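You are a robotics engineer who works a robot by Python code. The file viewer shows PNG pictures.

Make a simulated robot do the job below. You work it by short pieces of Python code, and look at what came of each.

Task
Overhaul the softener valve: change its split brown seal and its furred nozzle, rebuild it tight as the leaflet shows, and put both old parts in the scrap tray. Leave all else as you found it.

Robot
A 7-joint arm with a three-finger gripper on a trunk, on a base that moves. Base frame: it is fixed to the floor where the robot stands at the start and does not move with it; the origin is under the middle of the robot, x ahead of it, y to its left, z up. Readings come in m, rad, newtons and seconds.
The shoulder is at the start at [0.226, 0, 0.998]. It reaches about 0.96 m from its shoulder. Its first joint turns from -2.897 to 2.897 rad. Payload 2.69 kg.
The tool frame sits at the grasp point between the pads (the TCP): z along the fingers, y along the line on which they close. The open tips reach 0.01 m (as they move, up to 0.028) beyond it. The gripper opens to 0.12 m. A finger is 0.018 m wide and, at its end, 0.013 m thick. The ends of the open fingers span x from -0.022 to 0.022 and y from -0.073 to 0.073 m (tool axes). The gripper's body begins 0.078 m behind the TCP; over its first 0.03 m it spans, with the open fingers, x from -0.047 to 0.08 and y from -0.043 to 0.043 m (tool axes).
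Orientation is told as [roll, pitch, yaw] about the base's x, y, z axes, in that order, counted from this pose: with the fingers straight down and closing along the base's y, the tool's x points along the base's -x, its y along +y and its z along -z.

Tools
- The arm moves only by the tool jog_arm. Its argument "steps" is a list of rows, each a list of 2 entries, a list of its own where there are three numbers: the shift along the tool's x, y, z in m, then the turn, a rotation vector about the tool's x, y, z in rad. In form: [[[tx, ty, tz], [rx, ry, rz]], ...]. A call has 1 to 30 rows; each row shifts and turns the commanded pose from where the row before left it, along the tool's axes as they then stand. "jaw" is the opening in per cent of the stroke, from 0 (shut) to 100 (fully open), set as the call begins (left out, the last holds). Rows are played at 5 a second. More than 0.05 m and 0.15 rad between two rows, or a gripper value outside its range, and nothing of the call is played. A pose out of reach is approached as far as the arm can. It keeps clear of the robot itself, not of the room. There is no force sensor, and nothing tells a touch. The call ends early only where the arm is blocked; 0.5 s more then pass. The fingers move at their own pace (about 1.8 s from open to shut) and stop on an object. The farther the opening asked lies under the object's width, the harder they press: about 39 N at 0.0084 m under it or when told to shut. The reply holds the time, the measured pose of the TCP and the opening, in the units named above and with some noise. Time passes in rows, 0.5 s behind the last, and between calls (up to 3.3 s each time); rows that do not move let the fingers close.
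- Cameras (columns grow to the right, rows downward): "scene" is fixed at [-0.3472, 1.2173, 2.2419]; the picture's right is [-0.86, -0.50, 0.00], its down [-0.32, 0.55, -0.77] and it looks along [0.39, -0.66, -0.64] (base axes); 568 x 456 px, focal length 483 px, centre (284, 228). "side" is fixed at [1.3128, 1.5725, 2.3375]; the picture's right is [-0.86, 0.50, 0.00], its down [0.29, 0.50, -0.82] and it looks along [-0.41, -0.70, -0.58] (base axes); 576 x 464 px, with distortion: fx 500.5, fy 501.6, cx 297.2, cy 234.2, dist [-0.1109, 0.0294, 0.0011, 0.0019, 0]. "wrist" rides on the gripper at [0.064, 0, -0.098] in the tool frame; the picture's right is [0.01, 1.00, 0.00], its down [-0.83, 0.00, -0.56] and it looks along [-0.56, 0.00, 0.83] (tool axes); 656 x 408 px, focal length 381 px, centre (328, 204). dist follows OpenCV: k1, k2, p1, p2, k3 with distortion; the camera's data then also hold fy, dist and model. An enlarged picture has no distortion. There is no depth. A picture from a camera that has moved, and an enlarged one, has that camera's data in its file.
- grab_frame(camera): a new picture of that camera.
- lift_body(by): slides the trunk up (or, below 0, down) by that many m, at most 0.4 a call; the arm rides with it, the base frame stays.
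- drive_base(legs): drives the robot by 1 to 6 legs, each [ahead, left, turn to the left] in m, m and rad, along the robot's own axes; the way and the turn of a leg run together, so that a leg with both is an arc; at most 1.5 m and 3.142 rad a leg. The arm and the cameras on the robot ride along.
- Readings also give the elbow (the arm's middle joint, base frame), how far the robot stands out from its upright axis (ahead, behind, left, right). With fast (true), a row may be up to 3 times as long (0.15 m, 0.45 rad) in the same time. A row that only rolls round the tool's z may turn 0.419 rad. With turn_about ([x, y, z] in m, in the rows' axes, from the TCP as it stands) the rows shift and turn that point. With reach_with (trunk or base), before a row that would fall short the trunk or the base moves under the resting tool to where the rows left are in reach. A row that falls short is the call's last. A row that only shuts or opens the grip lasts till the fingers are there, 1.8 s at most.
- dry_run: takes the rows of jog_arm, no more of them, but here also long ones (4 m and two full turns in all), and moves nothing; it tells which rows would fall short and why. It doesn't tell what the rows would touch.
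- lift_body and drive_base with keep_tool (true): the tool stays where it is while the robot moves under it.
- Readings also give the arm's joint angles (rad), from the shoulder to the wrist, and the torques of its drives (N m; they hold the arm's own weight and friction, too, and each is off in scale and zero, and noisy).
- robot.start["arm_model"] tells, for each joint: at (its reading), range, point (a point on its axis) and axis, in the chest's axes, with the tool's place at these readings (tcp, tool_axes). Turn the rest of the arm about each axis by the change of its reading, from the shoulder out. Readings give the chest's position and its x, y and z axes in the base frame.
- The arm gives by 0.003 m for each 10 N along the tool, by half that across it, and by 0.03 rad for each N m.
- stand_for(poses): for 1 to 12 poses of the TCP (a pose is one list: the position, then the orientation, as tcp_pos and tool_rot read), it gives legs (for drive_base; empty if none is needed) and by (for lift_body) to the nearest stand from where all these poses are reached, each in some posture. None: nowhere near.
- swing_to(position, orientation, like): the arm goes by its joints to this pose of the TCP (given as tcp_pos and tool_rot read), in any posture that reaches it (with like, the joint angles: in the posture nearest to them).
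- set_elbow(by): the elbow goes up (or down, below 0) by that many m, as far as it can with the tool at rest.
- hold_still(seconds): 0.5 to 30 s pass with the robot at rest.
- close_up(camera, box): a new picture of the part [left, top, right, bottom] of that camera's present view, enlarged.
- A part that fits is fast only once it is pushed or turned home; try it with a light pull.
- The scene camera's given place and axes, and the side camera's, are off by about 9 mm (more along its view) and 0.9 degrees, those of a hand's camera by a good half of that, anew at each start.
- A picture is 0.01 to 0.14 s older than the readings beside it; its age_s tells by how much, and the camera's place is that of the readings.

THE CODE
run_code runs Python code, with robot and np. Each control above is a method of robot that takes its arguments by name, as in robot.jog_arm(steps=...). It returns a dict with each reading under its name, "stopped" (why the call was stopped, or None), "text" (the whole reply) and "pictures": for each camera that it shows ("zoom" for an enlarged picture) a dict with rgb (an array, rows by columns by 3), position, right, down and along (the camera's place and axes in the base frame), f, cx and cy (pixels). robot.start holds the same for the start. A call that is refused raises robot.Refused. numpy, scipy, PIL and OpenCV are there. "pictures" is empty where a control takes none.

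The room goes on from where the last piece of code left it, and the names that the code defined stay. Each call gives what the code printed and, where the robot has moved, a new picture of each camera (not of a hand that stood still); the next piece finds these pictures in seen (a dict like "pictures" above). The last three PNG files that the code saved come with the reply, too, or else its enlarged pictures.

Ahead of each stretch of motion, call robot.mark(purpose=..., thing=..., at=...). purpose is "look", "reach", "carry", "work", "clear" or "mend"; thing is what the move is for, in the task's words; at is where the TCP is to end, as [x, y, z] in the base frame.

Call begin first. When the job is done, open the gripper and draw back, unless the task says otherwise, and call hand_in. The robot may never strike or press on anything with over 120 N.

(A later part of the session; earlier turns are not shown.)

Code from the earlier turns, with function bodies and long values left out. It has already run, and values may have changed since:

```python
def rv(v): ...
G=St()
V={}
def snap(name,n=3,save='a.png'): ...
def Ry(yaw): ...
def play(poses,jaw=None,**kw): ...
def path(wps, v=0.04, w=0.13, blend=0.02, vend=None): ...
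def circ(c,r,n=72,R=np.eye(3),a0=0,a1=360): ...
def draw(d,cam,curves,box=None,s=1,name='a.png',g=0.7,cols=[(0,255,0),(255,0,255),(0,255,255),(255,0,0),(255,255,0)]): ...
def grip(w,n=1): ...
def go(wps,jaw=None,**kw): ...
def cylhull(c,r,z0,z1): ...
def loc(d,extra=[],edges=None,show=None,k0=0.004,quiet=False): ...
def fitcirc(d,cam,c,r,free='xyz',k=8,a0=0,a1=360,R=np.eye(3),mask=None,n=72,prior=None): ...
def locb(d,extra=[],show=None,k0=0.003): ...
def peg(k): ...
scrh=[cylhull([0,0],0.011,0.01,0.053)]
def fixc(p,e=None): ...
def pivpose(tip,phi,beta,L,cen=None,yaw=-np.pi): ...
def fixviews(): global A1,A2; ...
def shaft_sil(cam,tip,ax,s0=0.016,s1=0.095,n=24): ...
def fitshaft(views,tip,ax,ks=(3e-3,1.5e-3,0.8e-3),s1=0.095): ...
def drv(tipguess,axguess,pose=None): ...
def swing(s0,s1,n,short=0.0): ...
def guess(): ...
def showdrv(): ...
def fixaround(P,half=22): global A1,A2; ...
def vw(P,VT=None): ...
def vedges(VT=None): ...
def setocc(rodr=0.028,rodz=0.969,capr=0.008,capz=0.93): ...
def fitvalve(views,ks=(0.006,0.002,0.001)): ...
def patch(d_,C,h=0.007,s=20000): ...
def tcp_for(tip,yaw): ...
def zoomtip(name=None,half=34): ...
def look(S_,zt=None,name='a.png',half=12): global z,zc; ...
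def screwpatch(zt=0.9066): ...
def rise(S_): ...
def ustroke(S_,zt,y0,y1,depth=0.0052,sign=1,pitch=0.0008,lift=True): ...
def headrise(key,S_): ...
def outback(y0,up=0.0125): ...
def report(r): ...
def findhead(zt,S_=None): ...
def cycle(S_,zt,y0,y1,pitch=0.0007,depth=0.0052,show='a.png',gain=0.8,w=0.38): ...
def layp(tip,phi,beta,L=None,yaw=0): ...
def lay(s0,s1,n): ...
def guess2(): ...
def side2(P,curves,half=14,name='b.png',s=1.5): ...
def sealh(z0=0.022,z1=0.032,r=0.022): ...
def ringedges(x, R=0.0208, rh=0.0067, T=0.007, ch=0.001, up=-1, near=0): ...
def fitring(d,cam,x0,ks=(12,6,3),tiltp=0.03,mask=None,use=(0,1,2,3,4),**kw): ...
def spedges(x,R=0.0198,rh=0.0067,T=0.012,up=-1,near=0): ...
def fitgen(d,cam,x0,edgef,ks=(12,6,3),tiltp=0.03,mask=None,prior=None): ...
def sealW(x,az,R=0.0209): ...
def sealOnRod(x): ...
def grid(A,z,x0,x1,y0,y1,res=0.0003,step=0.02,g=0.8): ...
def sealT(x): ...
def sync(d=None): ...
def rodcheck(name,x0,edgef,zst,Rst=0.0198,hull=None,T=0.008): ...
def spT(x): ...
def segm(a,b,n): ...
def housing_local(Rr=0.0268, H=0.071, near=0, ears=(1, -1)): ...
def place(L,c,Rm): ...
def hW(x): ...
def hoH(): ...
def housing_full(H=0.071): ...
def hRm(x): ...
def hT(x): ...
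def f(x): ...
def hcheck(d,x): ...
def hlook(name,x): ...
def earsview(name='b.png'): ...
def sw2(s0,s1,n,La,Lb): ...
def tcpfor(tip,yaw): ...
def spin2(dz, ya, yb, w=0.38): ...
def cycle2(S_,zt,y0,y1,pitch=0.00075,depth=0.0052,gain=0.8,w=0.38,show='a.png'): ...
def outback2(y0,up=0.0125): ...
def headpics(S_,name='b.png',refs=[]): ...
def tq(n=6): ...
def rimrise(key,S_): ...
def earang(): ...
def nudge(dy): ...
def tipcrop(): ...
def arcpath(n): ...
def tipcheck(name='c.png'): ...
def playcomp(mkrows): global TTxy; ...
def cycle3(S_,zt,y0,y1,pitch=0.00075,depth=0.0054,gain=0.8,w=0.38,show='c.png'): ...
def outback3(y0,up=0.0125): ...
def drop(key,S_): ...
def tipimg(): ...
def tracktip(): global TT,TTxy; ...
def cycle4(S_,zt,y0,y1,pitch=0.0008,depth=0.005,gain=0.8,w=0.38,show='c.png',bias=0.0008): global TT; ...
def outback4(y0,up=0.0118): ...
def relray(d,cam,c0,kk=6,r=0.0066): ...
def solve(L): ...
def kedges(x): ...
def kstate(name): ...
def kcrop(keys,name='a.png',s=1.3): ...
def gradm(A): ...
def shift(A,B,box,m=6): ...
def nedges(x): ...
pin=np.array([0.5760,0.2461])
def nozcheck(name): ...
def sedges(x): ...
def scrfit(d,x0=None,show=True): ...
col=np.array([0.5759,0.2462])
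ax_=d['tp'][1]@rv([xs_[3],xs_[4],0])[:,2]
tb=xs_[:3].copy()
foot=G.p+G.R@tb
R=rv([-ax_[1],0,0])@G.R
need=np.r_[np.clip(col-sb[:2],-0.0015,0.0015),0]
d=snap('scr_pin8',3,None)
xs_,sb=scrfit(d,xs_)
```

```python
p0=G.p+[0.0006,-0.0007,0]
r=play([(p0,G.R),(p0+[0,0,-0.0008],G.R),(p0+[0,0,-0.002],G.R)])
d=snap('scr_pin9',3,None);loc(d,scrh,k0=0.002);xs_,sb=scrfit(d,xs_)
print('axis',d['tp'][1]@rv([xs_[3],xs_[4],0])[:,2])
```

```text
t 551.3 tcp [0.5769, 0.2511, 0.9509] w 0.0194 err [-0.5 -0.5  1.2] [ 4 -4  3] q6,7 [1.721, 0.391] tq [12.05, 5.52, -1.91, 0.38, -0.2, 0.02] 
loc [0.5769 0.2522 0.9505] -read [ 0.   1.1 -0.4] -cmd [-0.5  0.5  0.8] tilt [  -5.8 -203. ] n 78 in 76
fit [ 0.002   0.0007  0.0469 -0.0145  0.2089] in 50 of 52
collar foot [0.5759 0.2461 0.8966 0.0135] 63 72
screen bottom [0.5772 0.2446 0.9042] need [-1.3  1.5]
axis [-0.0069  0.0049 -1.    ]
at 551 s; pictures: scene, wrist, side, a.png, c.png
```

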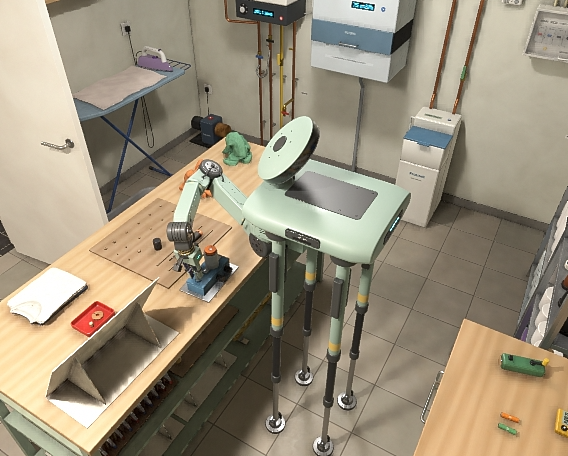

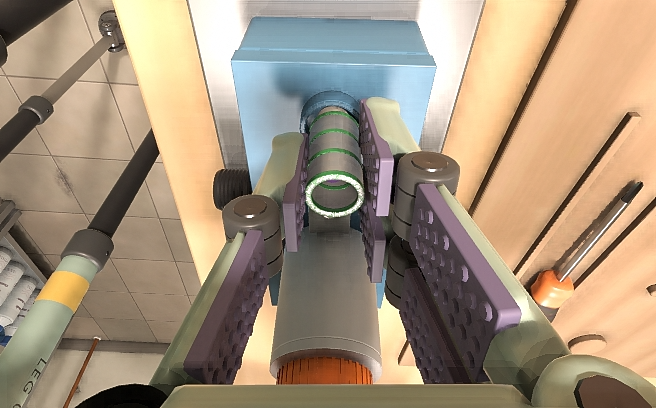

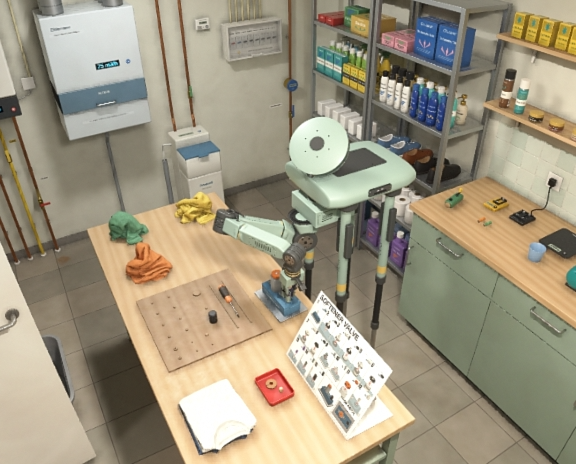

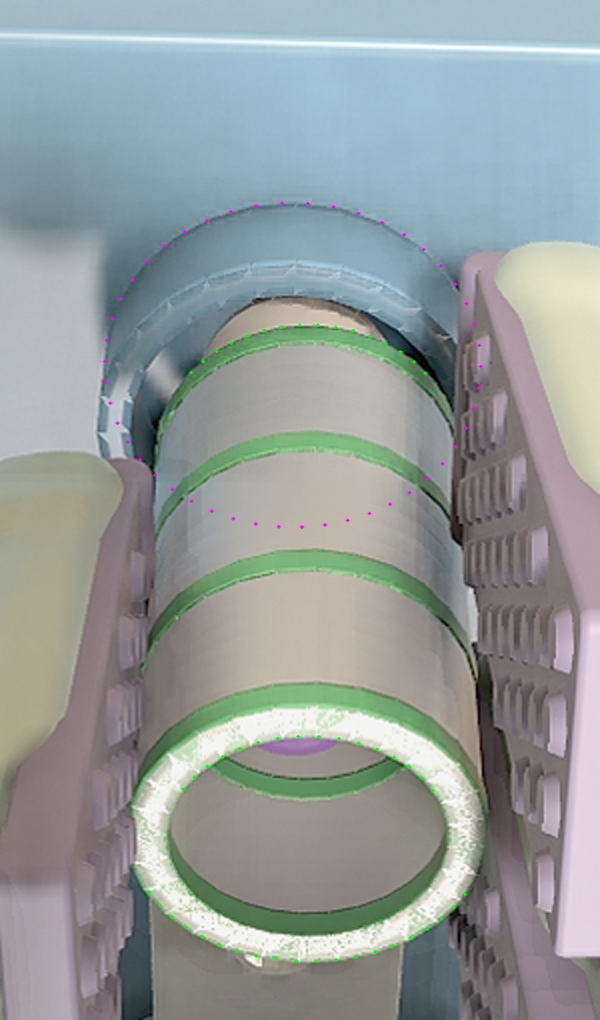

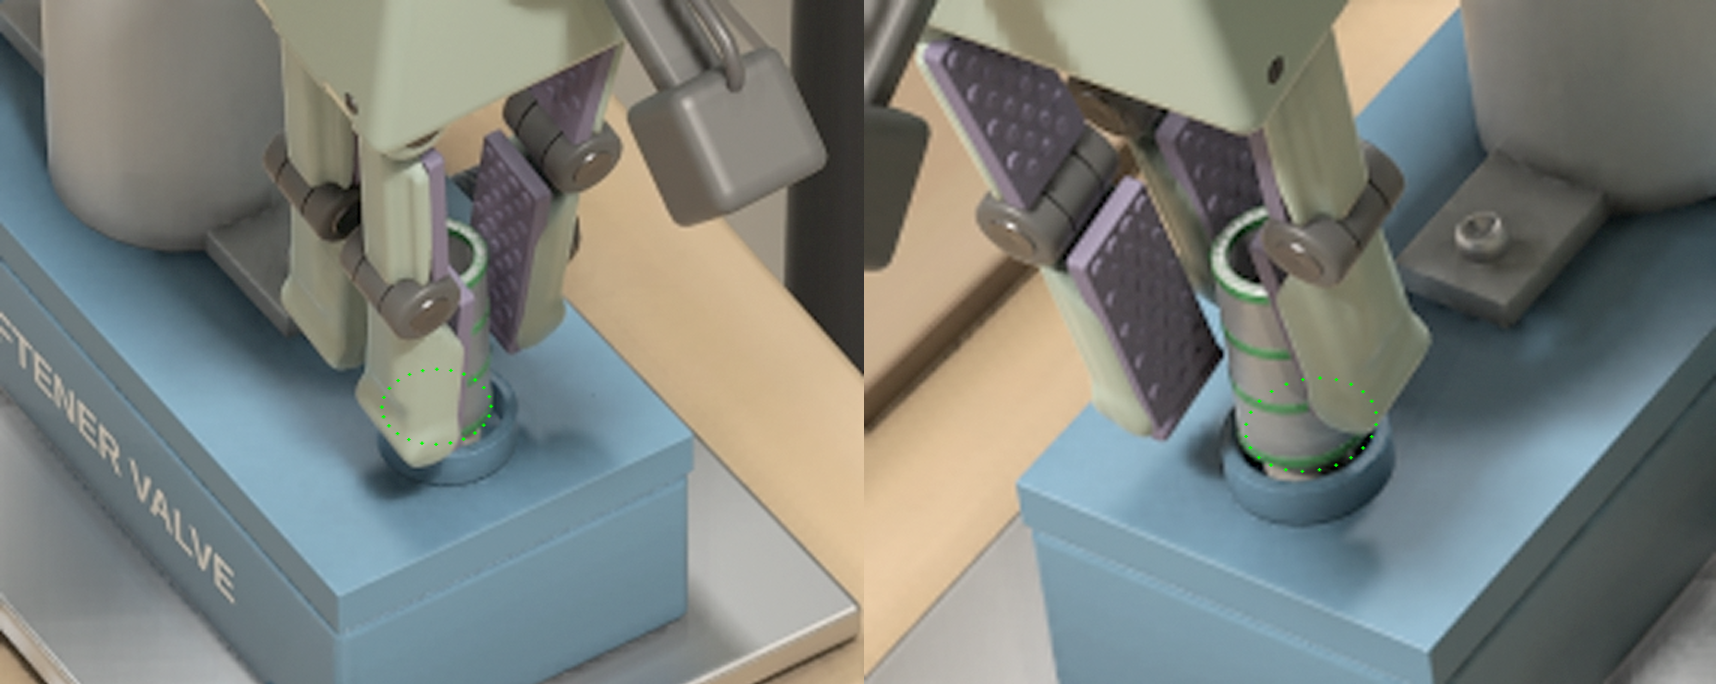

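```python
print(G.last['trunk travel left (down, up)'])
e=col-sb[:2]
r=play([(G.p+[0,0,0.0015],G.R),(G.p+[*(0.45*e),0.0025],G.R)])
for k in range(4):
    d=snap('scr_c%d'%k,3,None);loc(d,scrh,k0=0.002);xs_,sb=scrfit(d,xs_)
    e=col-sb[:2]
    if np.linalg.norm(e)<0.00042 or k==3: break
    r=play([(G.p+[*(0.75*e),0],G.R)])
print('axis',d['tp'][1]@rv([xs_[3],xs_[4],0])[:,2],e)
```

```text
[-0.615, -0.002]
t 552.0 tcp [0.5748, 0.2544, 0.9526] w 0.0194 err [-2.1  2.   0.4] [4 2 1] q6,7 [1.719, 0.394] tq [12.85, 6.5, -3.25, 0.14, 0.25, -0.04] 
loc [0.5752 0.2534 0.9516] -read [ 0.4 -1.  -1. ] -cmd [-1.7  1.  -0.7] tilt [ -10.5 -203.6] n 75 in 74
fit [ 0.0019  0.0006  0.047  -0.0135  0.2083] in 49 of 52
collar foot [0.5759 0.2461 0.8966 0.0135] 64 72
screen bottom [0.5751 0.2457 0.9052] need [0.8 0.4]
t 552.3 tcp [0.5748, 0.2545, 0.9527] w 0.0194 err [-2.7  1.8  0.5] [2 1 2] q6,7 [1.719, 0.394] tq [12.53, 6.64, -3.26, 0.05, 0.14, -0.03] 
loc [0.5752 0.2535 0.9517] -read [ 0.4 -1.  -1. ] -cmd [-2.3  0.7 -0.6] tilt [  -9.8 -204.5] n 75 in 75
fit [ 0.0019  0.0006  0.0469 -0.0129  0.2082] in 49 of 52
collar foot [0.5759 0.2461 0.8966 0.0135] 63 72
screen bottom [0.5751 0.2458 0.9053] need [0.8 0.3]
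t 552.9 tcp [0.5769, 0.2545, 0.9517] w 0.0194 err [-1.1  1.5 -0.5] [3 2 2] q6,7 [1.721, 0.391] tq [13.18, 6.32, -3.23, 0.07, 0.18, -0.02] 
loc [0.5767 0.2538 0.9516] -read [-0.2 -0.7 -0.1] -cmd [-1.3  0.8 -0.6] tilt [ -11.  -204.4] n 77 in 76
fit [ 0.0019  0.0006  0.047  -0.0143  0.2095] in 48 of 52
collar foot [0.5759 0.2461 0.8966 0.0135] 62 72
screen bottom [0.5767 0.2462 0.9052] need [-0.8 -0. ]
t 553.2 tcp [0.5769, 0.2545, 0.9517] w 0.0194 err [-0.5  1.4 -0.5] [4 0 1] q6,7 [1.721, 0.391] tq [12.61, 6.69, -3.04, 0.07, 0.14, -0.03] 
loc [0.5767 0.2538 0.9516] -read [-0.2 -0.7 -0.1] -cmd [-0.7  0.7 -0.6] tilt [ -10.1 -203.7] n 77 in 76
fit [ 0.0019  0.0006  0.047  -0.0142  0.2094] in 46 of 52
collar foot [0.5759 0.2461 0.8966 0.0135] 63 72
screen bottom [0.5767 0.2462 0.9052] need [-0.8 -0. ]
axis [-0.0116  0.0047 -0.9999] [-0.0008  0.    ]
at 553 s; pictures: scene, wrist, side, a.png, c.png
```

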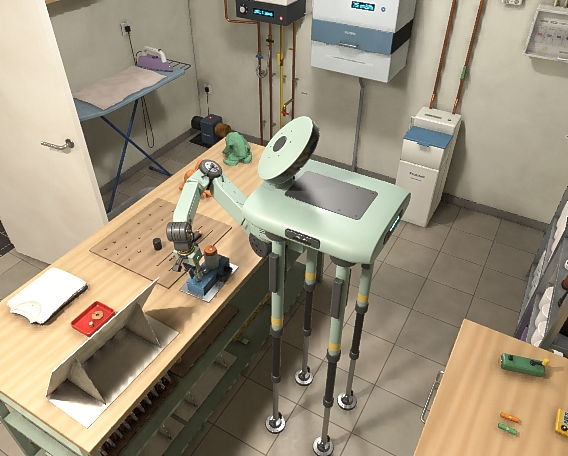

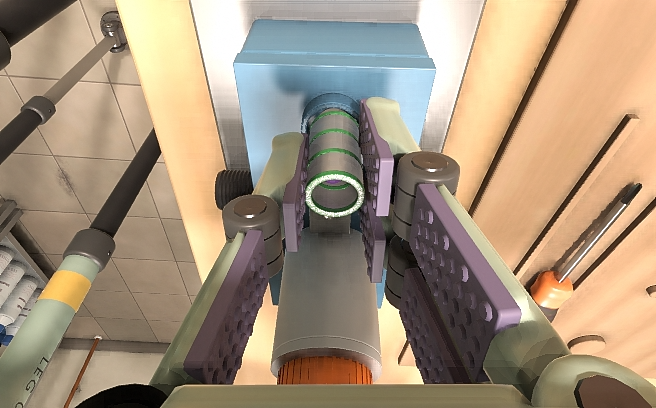

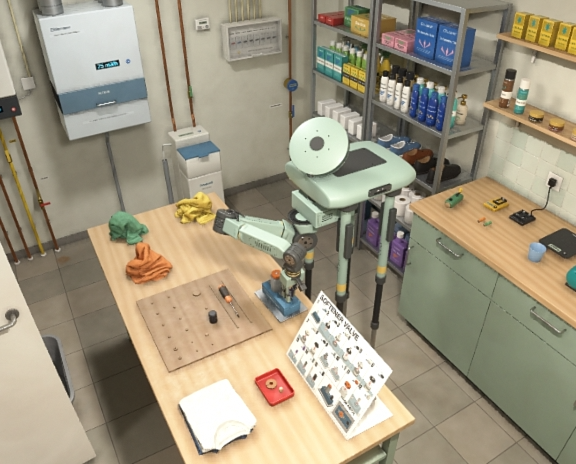

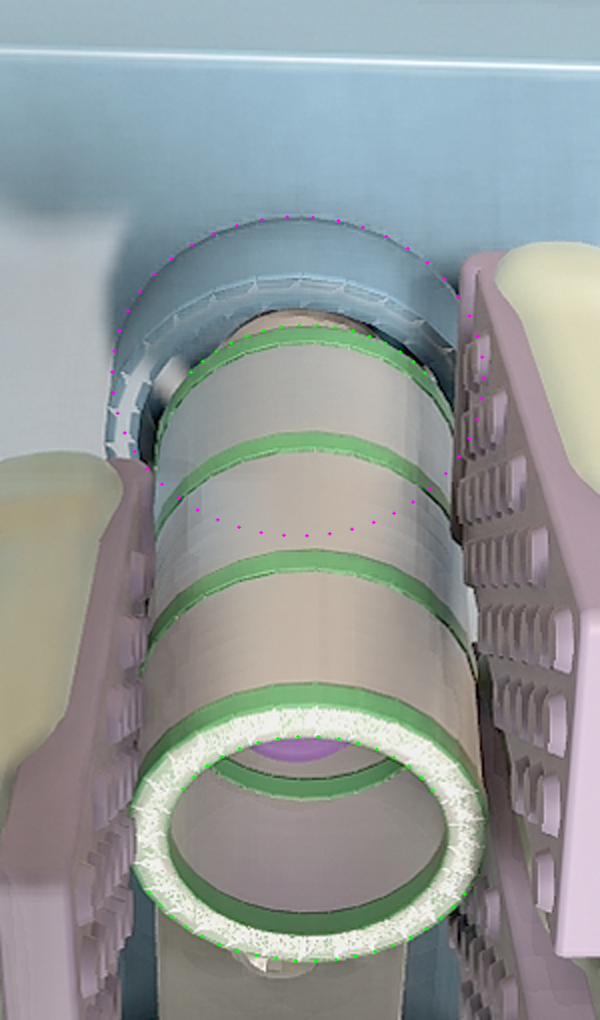

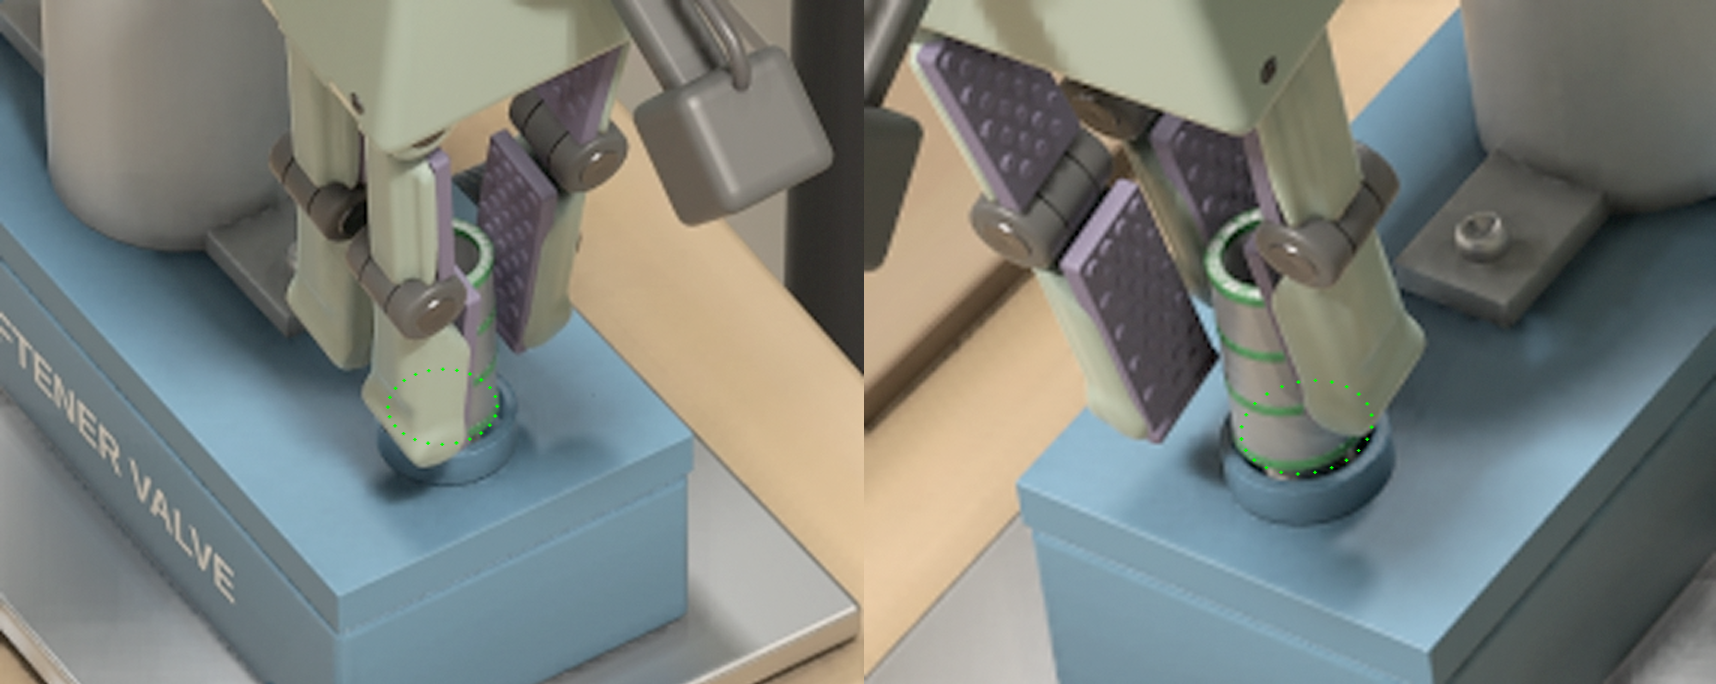

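```python
r=robot.lift_body(by=-0.002);G.p=G.p+[0,0,-0.002];report(r);print(r['trunk travel left (down, up)'])
d=snap('scr_d0',3,None);loc(d,scrh,k0=0.002);xs_,sb=scrfit(d,xs_)
```

```text
t 553.8 tcp [0.5766, 0.2523, 0.9501] w 0.0194 err [-0.8 -0.8 -0.1] [4 0 1] q6,7 [1.717, 0.391] tq [12.31, 6.45, -2.97, 0.04, 0.12, -0.01] 
[-0.613, 0.0]
loc [0.5767 0.2537 0.9494] -read [ 0.1  1.4 -0.7] -cmd [-0.7  0.6 -0.8] tilt [ -10.5 -203.1] n 77 in 76
fit [ 0.0018  0.0004  0.047  -0.0083  0.2034] in 37 of 52
collar foot [0.5759 0.2461 0.8966 0.0135] 65 72
screen bottom [0.5765 0.2459 0.903 ] need [-0.6  0.2]
at 554 s; pictures: scene, wrist, side, a.png, c.png
```

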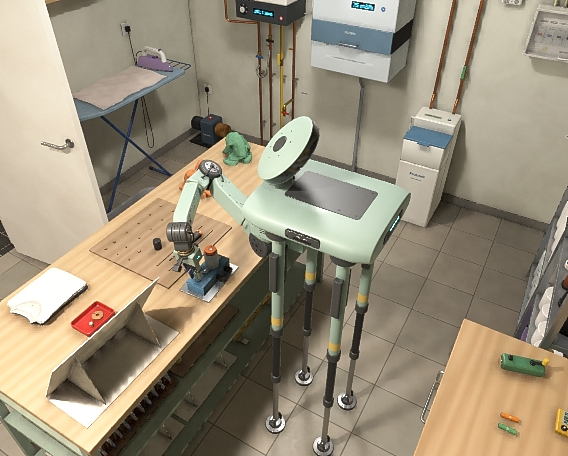

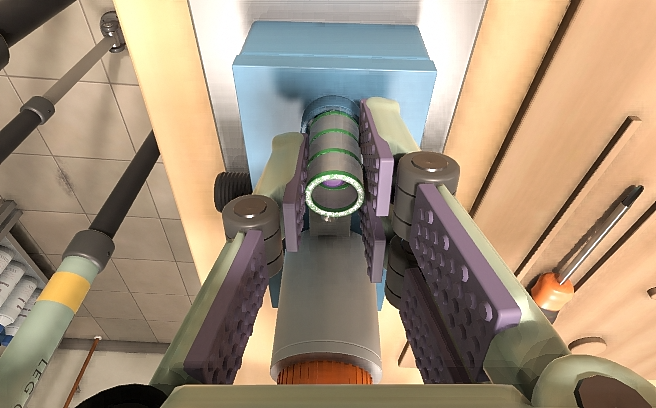

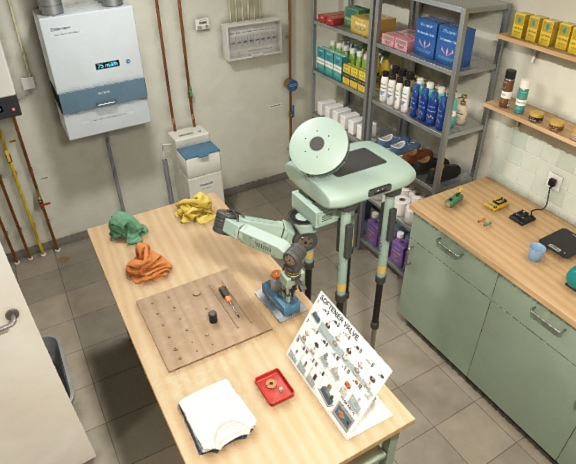

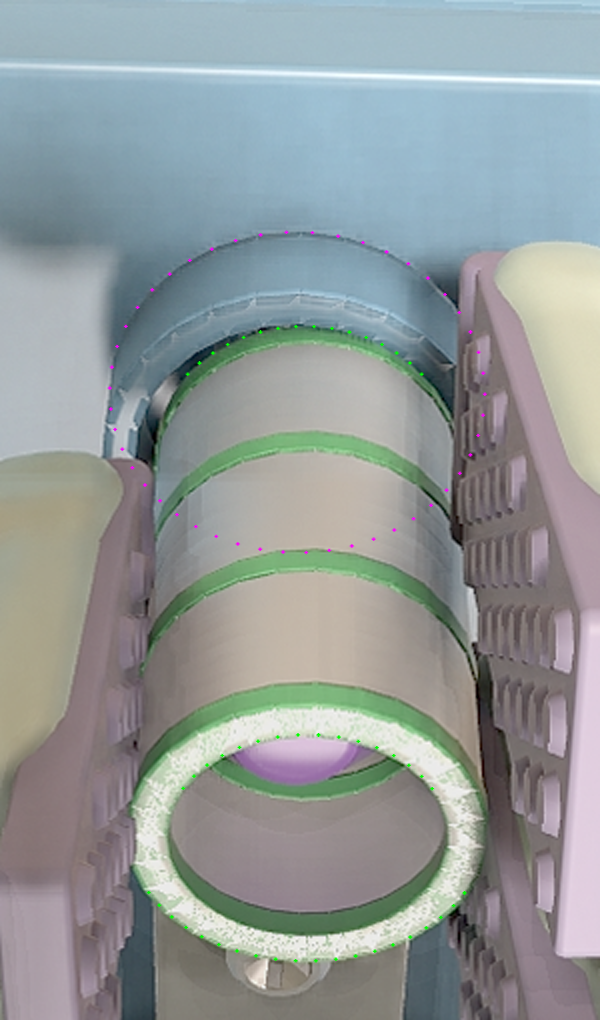

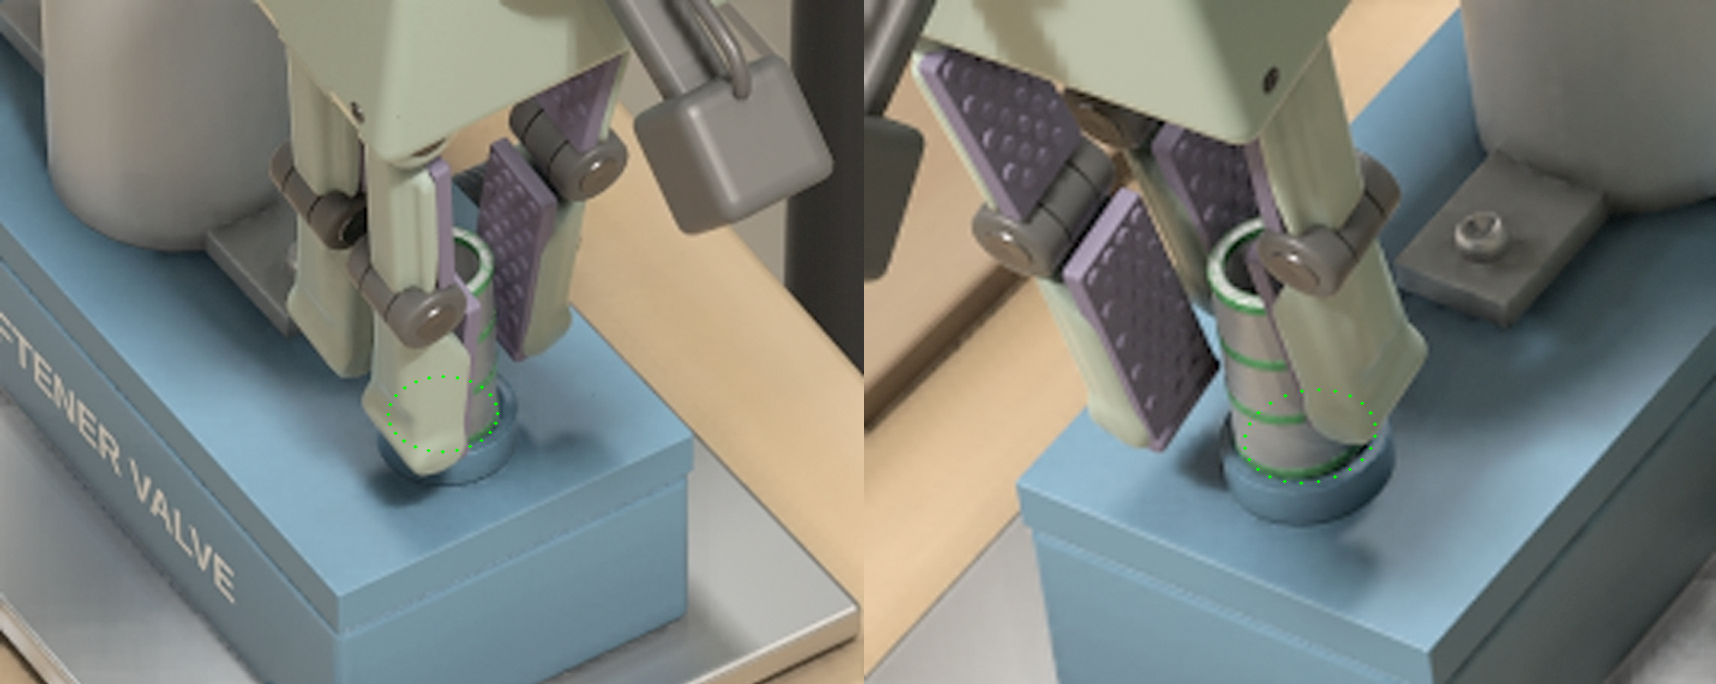

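```python
robot.mark(purpose='carry',thing='screen: down into the collar',at=[0.5767,0.2537,0.943])
r=robot.lift_body(by=-0.0068);G.p=G.p+[0,0,-0.0068];report(r)
d=snap('scr_d1',3,None);loc(d,scrh,k0=0.002);xs_,sb=scrfit(d,xs_)
```

```text
t 554.6 tcp [0.5774, 0.2532, 0.9444] w 0.0194 err [-0.   0.1  1. ] [4 0 1] q6,7 [1.728, 0.398] tq [11.88, 6.22, -3.06, -0.04, 0.08, -0.06] 
loc [0.5766 0.254  0.9432] -read [-0.8  0.8 -1.2] -cmd [-0.8  0.9 -0.2] tilt [ -10.5 -203.6] n 83 in 70
fit [-0.0003  0.0003  0.0492 -0.0044  0.184 ] in 38 of 52
collar foot [0.576  0.2461 0.8966 0.0135] 64 72
screen bottom [0.5765 0.2437 0.8951] need [-0.5  2.4]
at 555 s; pictures: scene, wrist, side, a.png, c.png
```

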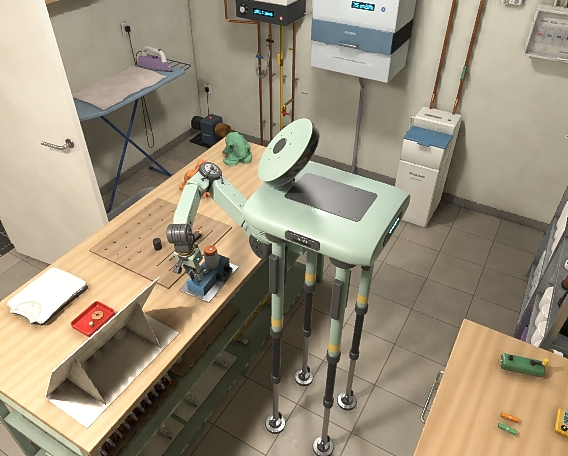

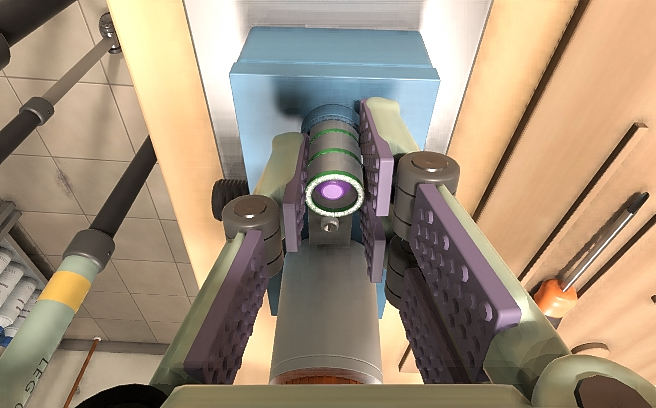

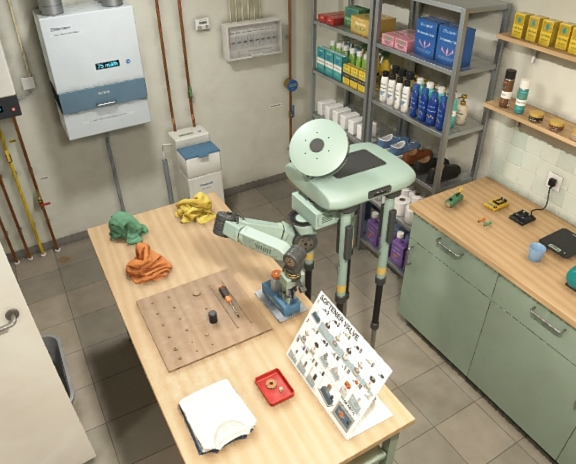

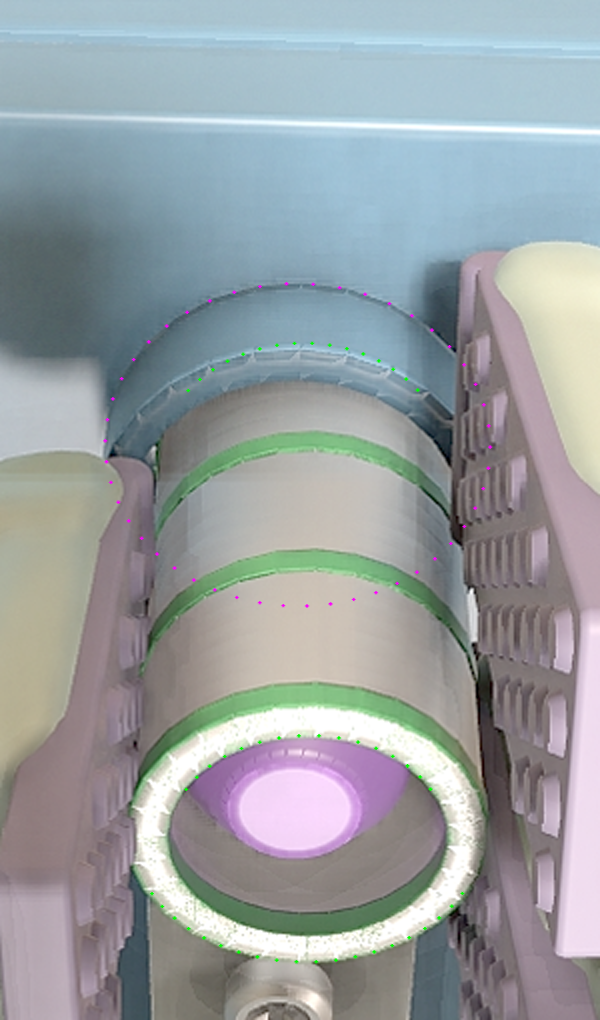

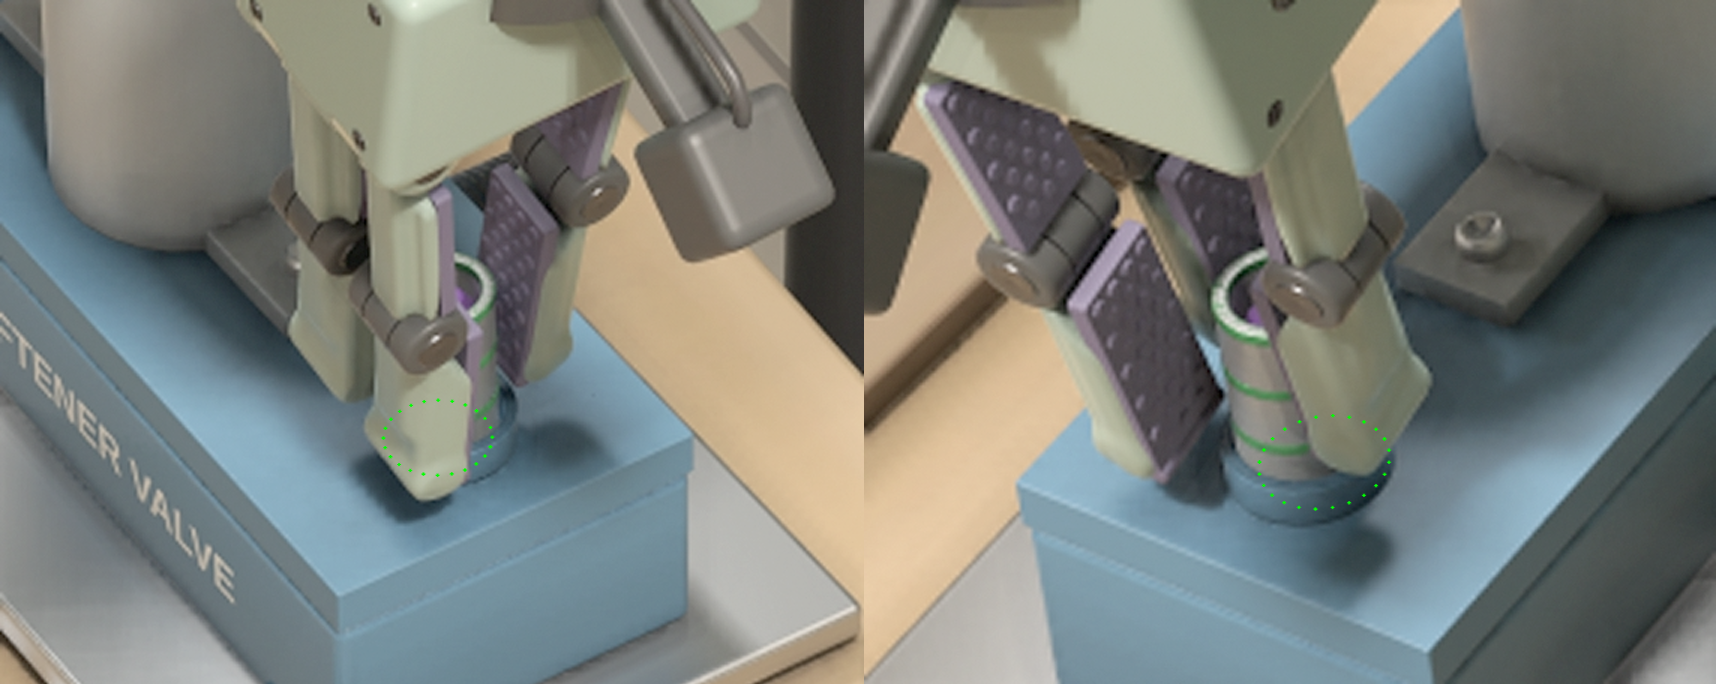

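```python
robot.mark(purpose='clear',thing='screen',at=[*pin,0.98])
r=grip(0.044)
r=play(path([(G.p+[0,0,0.018],G.R),(G.p+[0.002,-0.003,0.04],Ry(G.yaw))],v=0.02,w=0.12,blend=0.005))
d=snap('scr_done',3,None);loc(d,[],k0=0.002);p_,R_=d['tp'];cam=d['cam'];ang=np.degrees(np.arctan2(R_[1,0],R_[0,0]))
xc,n1,n2=fitcirc(d,cam,[*col,0.8966],0.0135,'xy',k=6,a0=ang-80,a1=ang+80);print('collar foot',xc,n1,n2)
xs,n1,n2=fitcirc(d,cam,[*xc[:2],0.9352],0.0104,'xy',k=8,a0=ang+100,a1=ang+260);print('screen top',xs,n1,n2)
draw(d,cam,[circ(xc[:3],0.0135,48),circ([*xc[:2],0.9352],0.0104,36)],box=[800,200,1150,600],s=2.2,name='a.png',g=0.6)
side2([*pin,0.922],[circ([*col,0.9352],0.0104,24)],half=6,name='c.png')
for l in G.log:
    if 18<l['time_s']<56: print(l['time_s'],l['tcp_pos'],l['tool_rot'][2],l['gripper_width'],l['joint angles'][6],l['joint torques'][6])
```

```text
t 556.2 tcp [0.5762, 0.2531, 0.9452] w 0.0435 err [-1.2  0.   1.8] [4 0 1] q6,7 [1.73, 0.398] tq [13.24, 6.71, -3.39, 0.12, 0.25, -0.04] 
t 557.4 tcp [0.5774, 0.2497, 0.9877] w 0.0435 err [-2.  -0.4  4.3] [2 0 2] q6,7 [1.7, 0.361] tq [12.08, 6.21, -4.11, -0.05, -0.1, -0.05] 
loc [0.5777 0.2494 0.9875] -read [ 0.3 -0.3 -0.2] -cmd [-1.7 -0.7  4.1] tilt [ 0.7 -0.7] n 115 in 108
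collar foot [0.5761 0.2462 0.8966 0.0135] 72 72
screen top [0.5765 0.2463 0.9352 0.0104] 69 72
18.2 [0.5789, 0.2456, 0.9433] 1.55 0.0323 -2.621 -0.08
18.6 [0.5789, 0.2457, 0.9433] 1.552 0.0323 -2.621 -0.06
19.3 [0.5783, 0.2447, 0.9441] 1.551 0.0464 -2.623 -0.04
22.5 [0.5797, 0.2454, 0.9429] 2.68 0.0464 2.429 -0.1
23.5 [0.5783, 0.2462, 0.9435] 2.684 0.0327 2.428 -0.08
25.1 [0.5789, 0.2448, 0.9447] -1.896 0.0327 0.808 -0.05
26.6 [0.5793, 0.2447, 0.9452] -0.197 0.0327 -0.895 -0.02
28.1 [0.5793, 0.2459, 0.9451] 1.547 0.0327 -2.625 -0.09
28.8 [0.5789, 0.246, 0.9473] 1.552 0.0464 -2.625 -0.03
31.9 [0.5804, 0.2441, 0.9456] -3.142 0.0464 1.979 -0.06
32.8 [0.5803, 0.244, 0.9458] -3.142 0.0323 1.977 -0.04
34.4 [0.5793, 0.246, 0.9455] -1.567 0.0321 0.482 -0.11
35.9 [0.5785, 0.2439, 0.9456] 0.001 0.0321 -1.082 -0.17
37.4 [0.5803, 0.2447, 0.9458] 1.553 0.0321 -2.616 -0.03
38.1 [0.5791, 0.2471, 0.9468] 1.555 0.0461 -2.615 0.0
41.5 [0.5803, 0.2453, 0.9471] 2.38 0.0461 2.704 -0.16
42.5 [0.58, 0.2452, 0.9476] 2.385 0.0321 2.697 -0.09
44.2 [0.5793, 0.2462, 0.9477] -2.078 0.0321 0.983 -0.08
46.0 [0.5797, 0.2455, 0.9527] -0.261 0.0321 -0.834 -0.01
47.2 [0.5792, 0.2469, 1.0096] -0.263 0.0321 -0.85 -0.08
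49.9 [0.8759, 0.1426, 0.934] 0.003 0.0321 -2.056 0.0
51.2 [0.8743, 0.1434, 0.8934] 0.003 0.0321 -2.042 -0.12
51.6 [0.8763, 0.1438, 0.8929] 0.003 0.0321 -2.046 -0.09
52.4 [0.8789, 0.1443, 0.8891] 0.003 0.0459 -2.049 -0.03
55.1 [0.5792, 0.2457, 0.9927] 0.003 0.0459 -1.196 -0.1
at 557 s; pictures: scene, wrist, side, a.png, c.png
```

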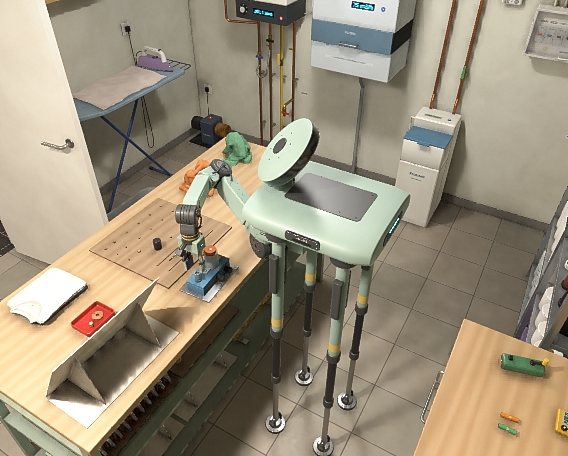

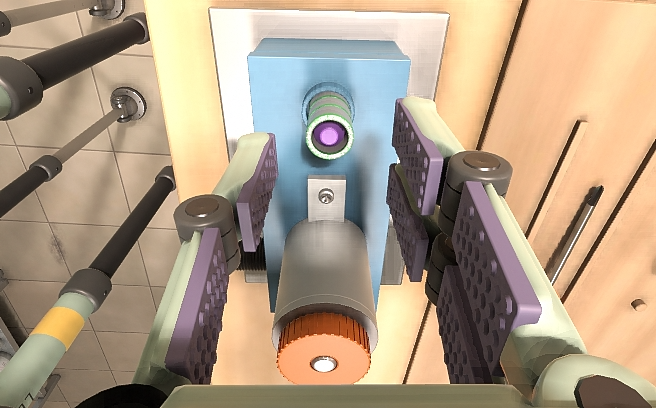

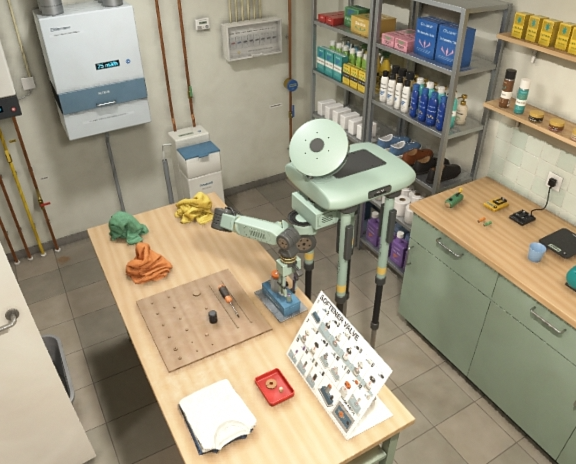

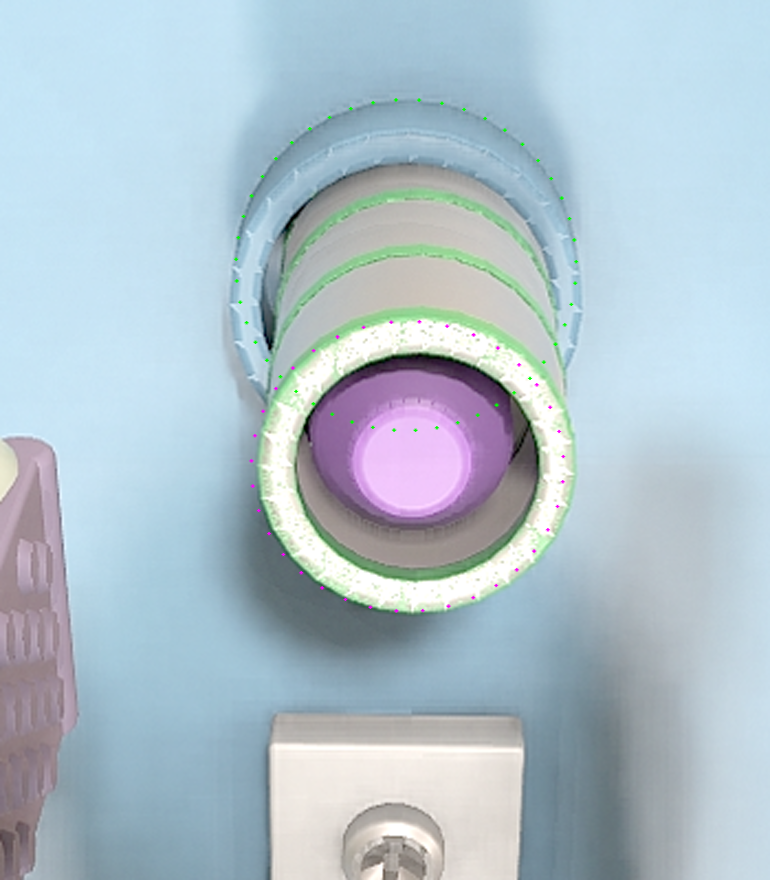

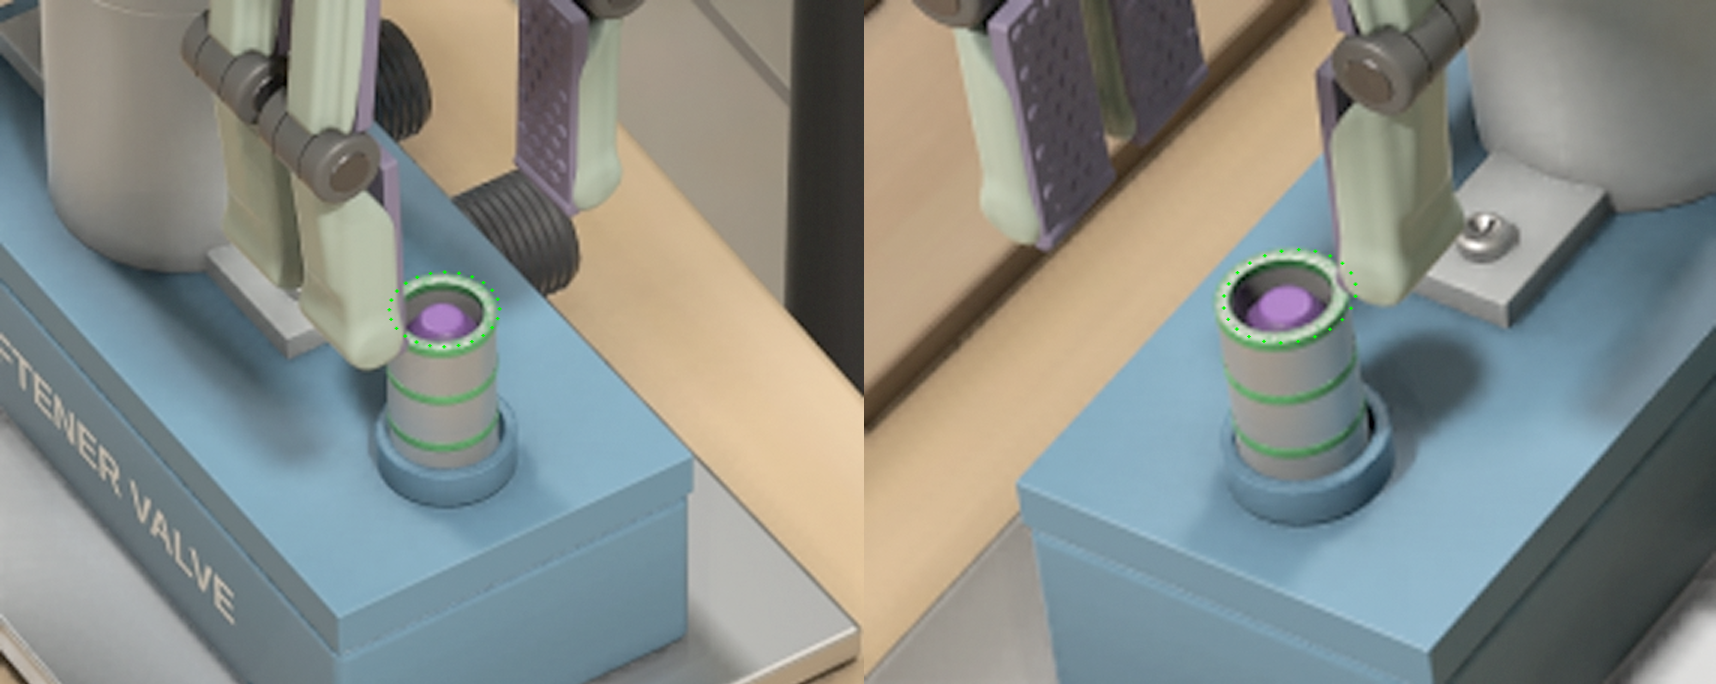

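```python
G.p=G.p+[-0.0008,-0.0003,0.005]
CAP=peg('cap');YC=-0.05
robot.mark(purpose='reach',thing='black cap',at=[*CAP,0.892])
r=go([([0.65,0.24,0.99],-1.2),([0.84,0.16,0.965],YC-0.15),([CAP[0]-0.0003,CAP[1]-0.0003,0.948],YC,0.03),([CAP[0]-0.0003,CAP[1]-0.0003,0.932],YC,0.018)],blend=0.015,w=0.145)
G.bocc=[cylhull(CAP,0.019,0.846,0.895)];G.busy={'cap'}
d=snap('cap_pre',3,None);locb(d,k0=0.002);p_,R_=d['tp'];cam=d['cam'];ang=np.degrees(np.arctan2(R_[1,0],R_[0,0]))
xb,n1,n2=fitcirc(d,cam,[*CAP,0.8465],0.0165,'xy',k=14,a0=ang-60,a1=ang+60);print('base',xb,n1,n2)
xt,n1,n2=fitcirc(d,cam,[*xb[:2],0.8925],0.0145,'xyr',k=8);print('top',xt,n1,n2)
print('in tool',R_.T@(xb[:3]-p_),R_.T@(xt[:3]-p_))
draw(d,cam,[circ(xb[:3],0.0165,36),circ(xt[:3],xt[3],36)],box=[750,150,1250,700],s=1.8,name='a.png',g=0.5)
```

```text
t 560.2 tcp [0.8763, 0.1433, 0.9291] w 0.0435 err [-0.4  0.6 -2.9] [3 1 6] q6,7 [1.723, -2.011] tq [19.27, 9.3, -0.86, -0.13, -0.22, 0.03] 
loc [0.8773 0.1436 0.9276] -read [ 1.   0.3 -1.5] -cmd [ 0.6  0.9 -4.4] tilt [-1.2  2.5] n 64 in 62
base [0.8767 0.1446 0.8465 0.0165] 64 72
top [0.8772 0.1445 0.8925 0.0149] 47 72
in tool [0.0006 0.0008 0.0811] [0.0001 0.0009 0.0351]
at 560 s; pictures: scene, wrist, side, a.png
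```

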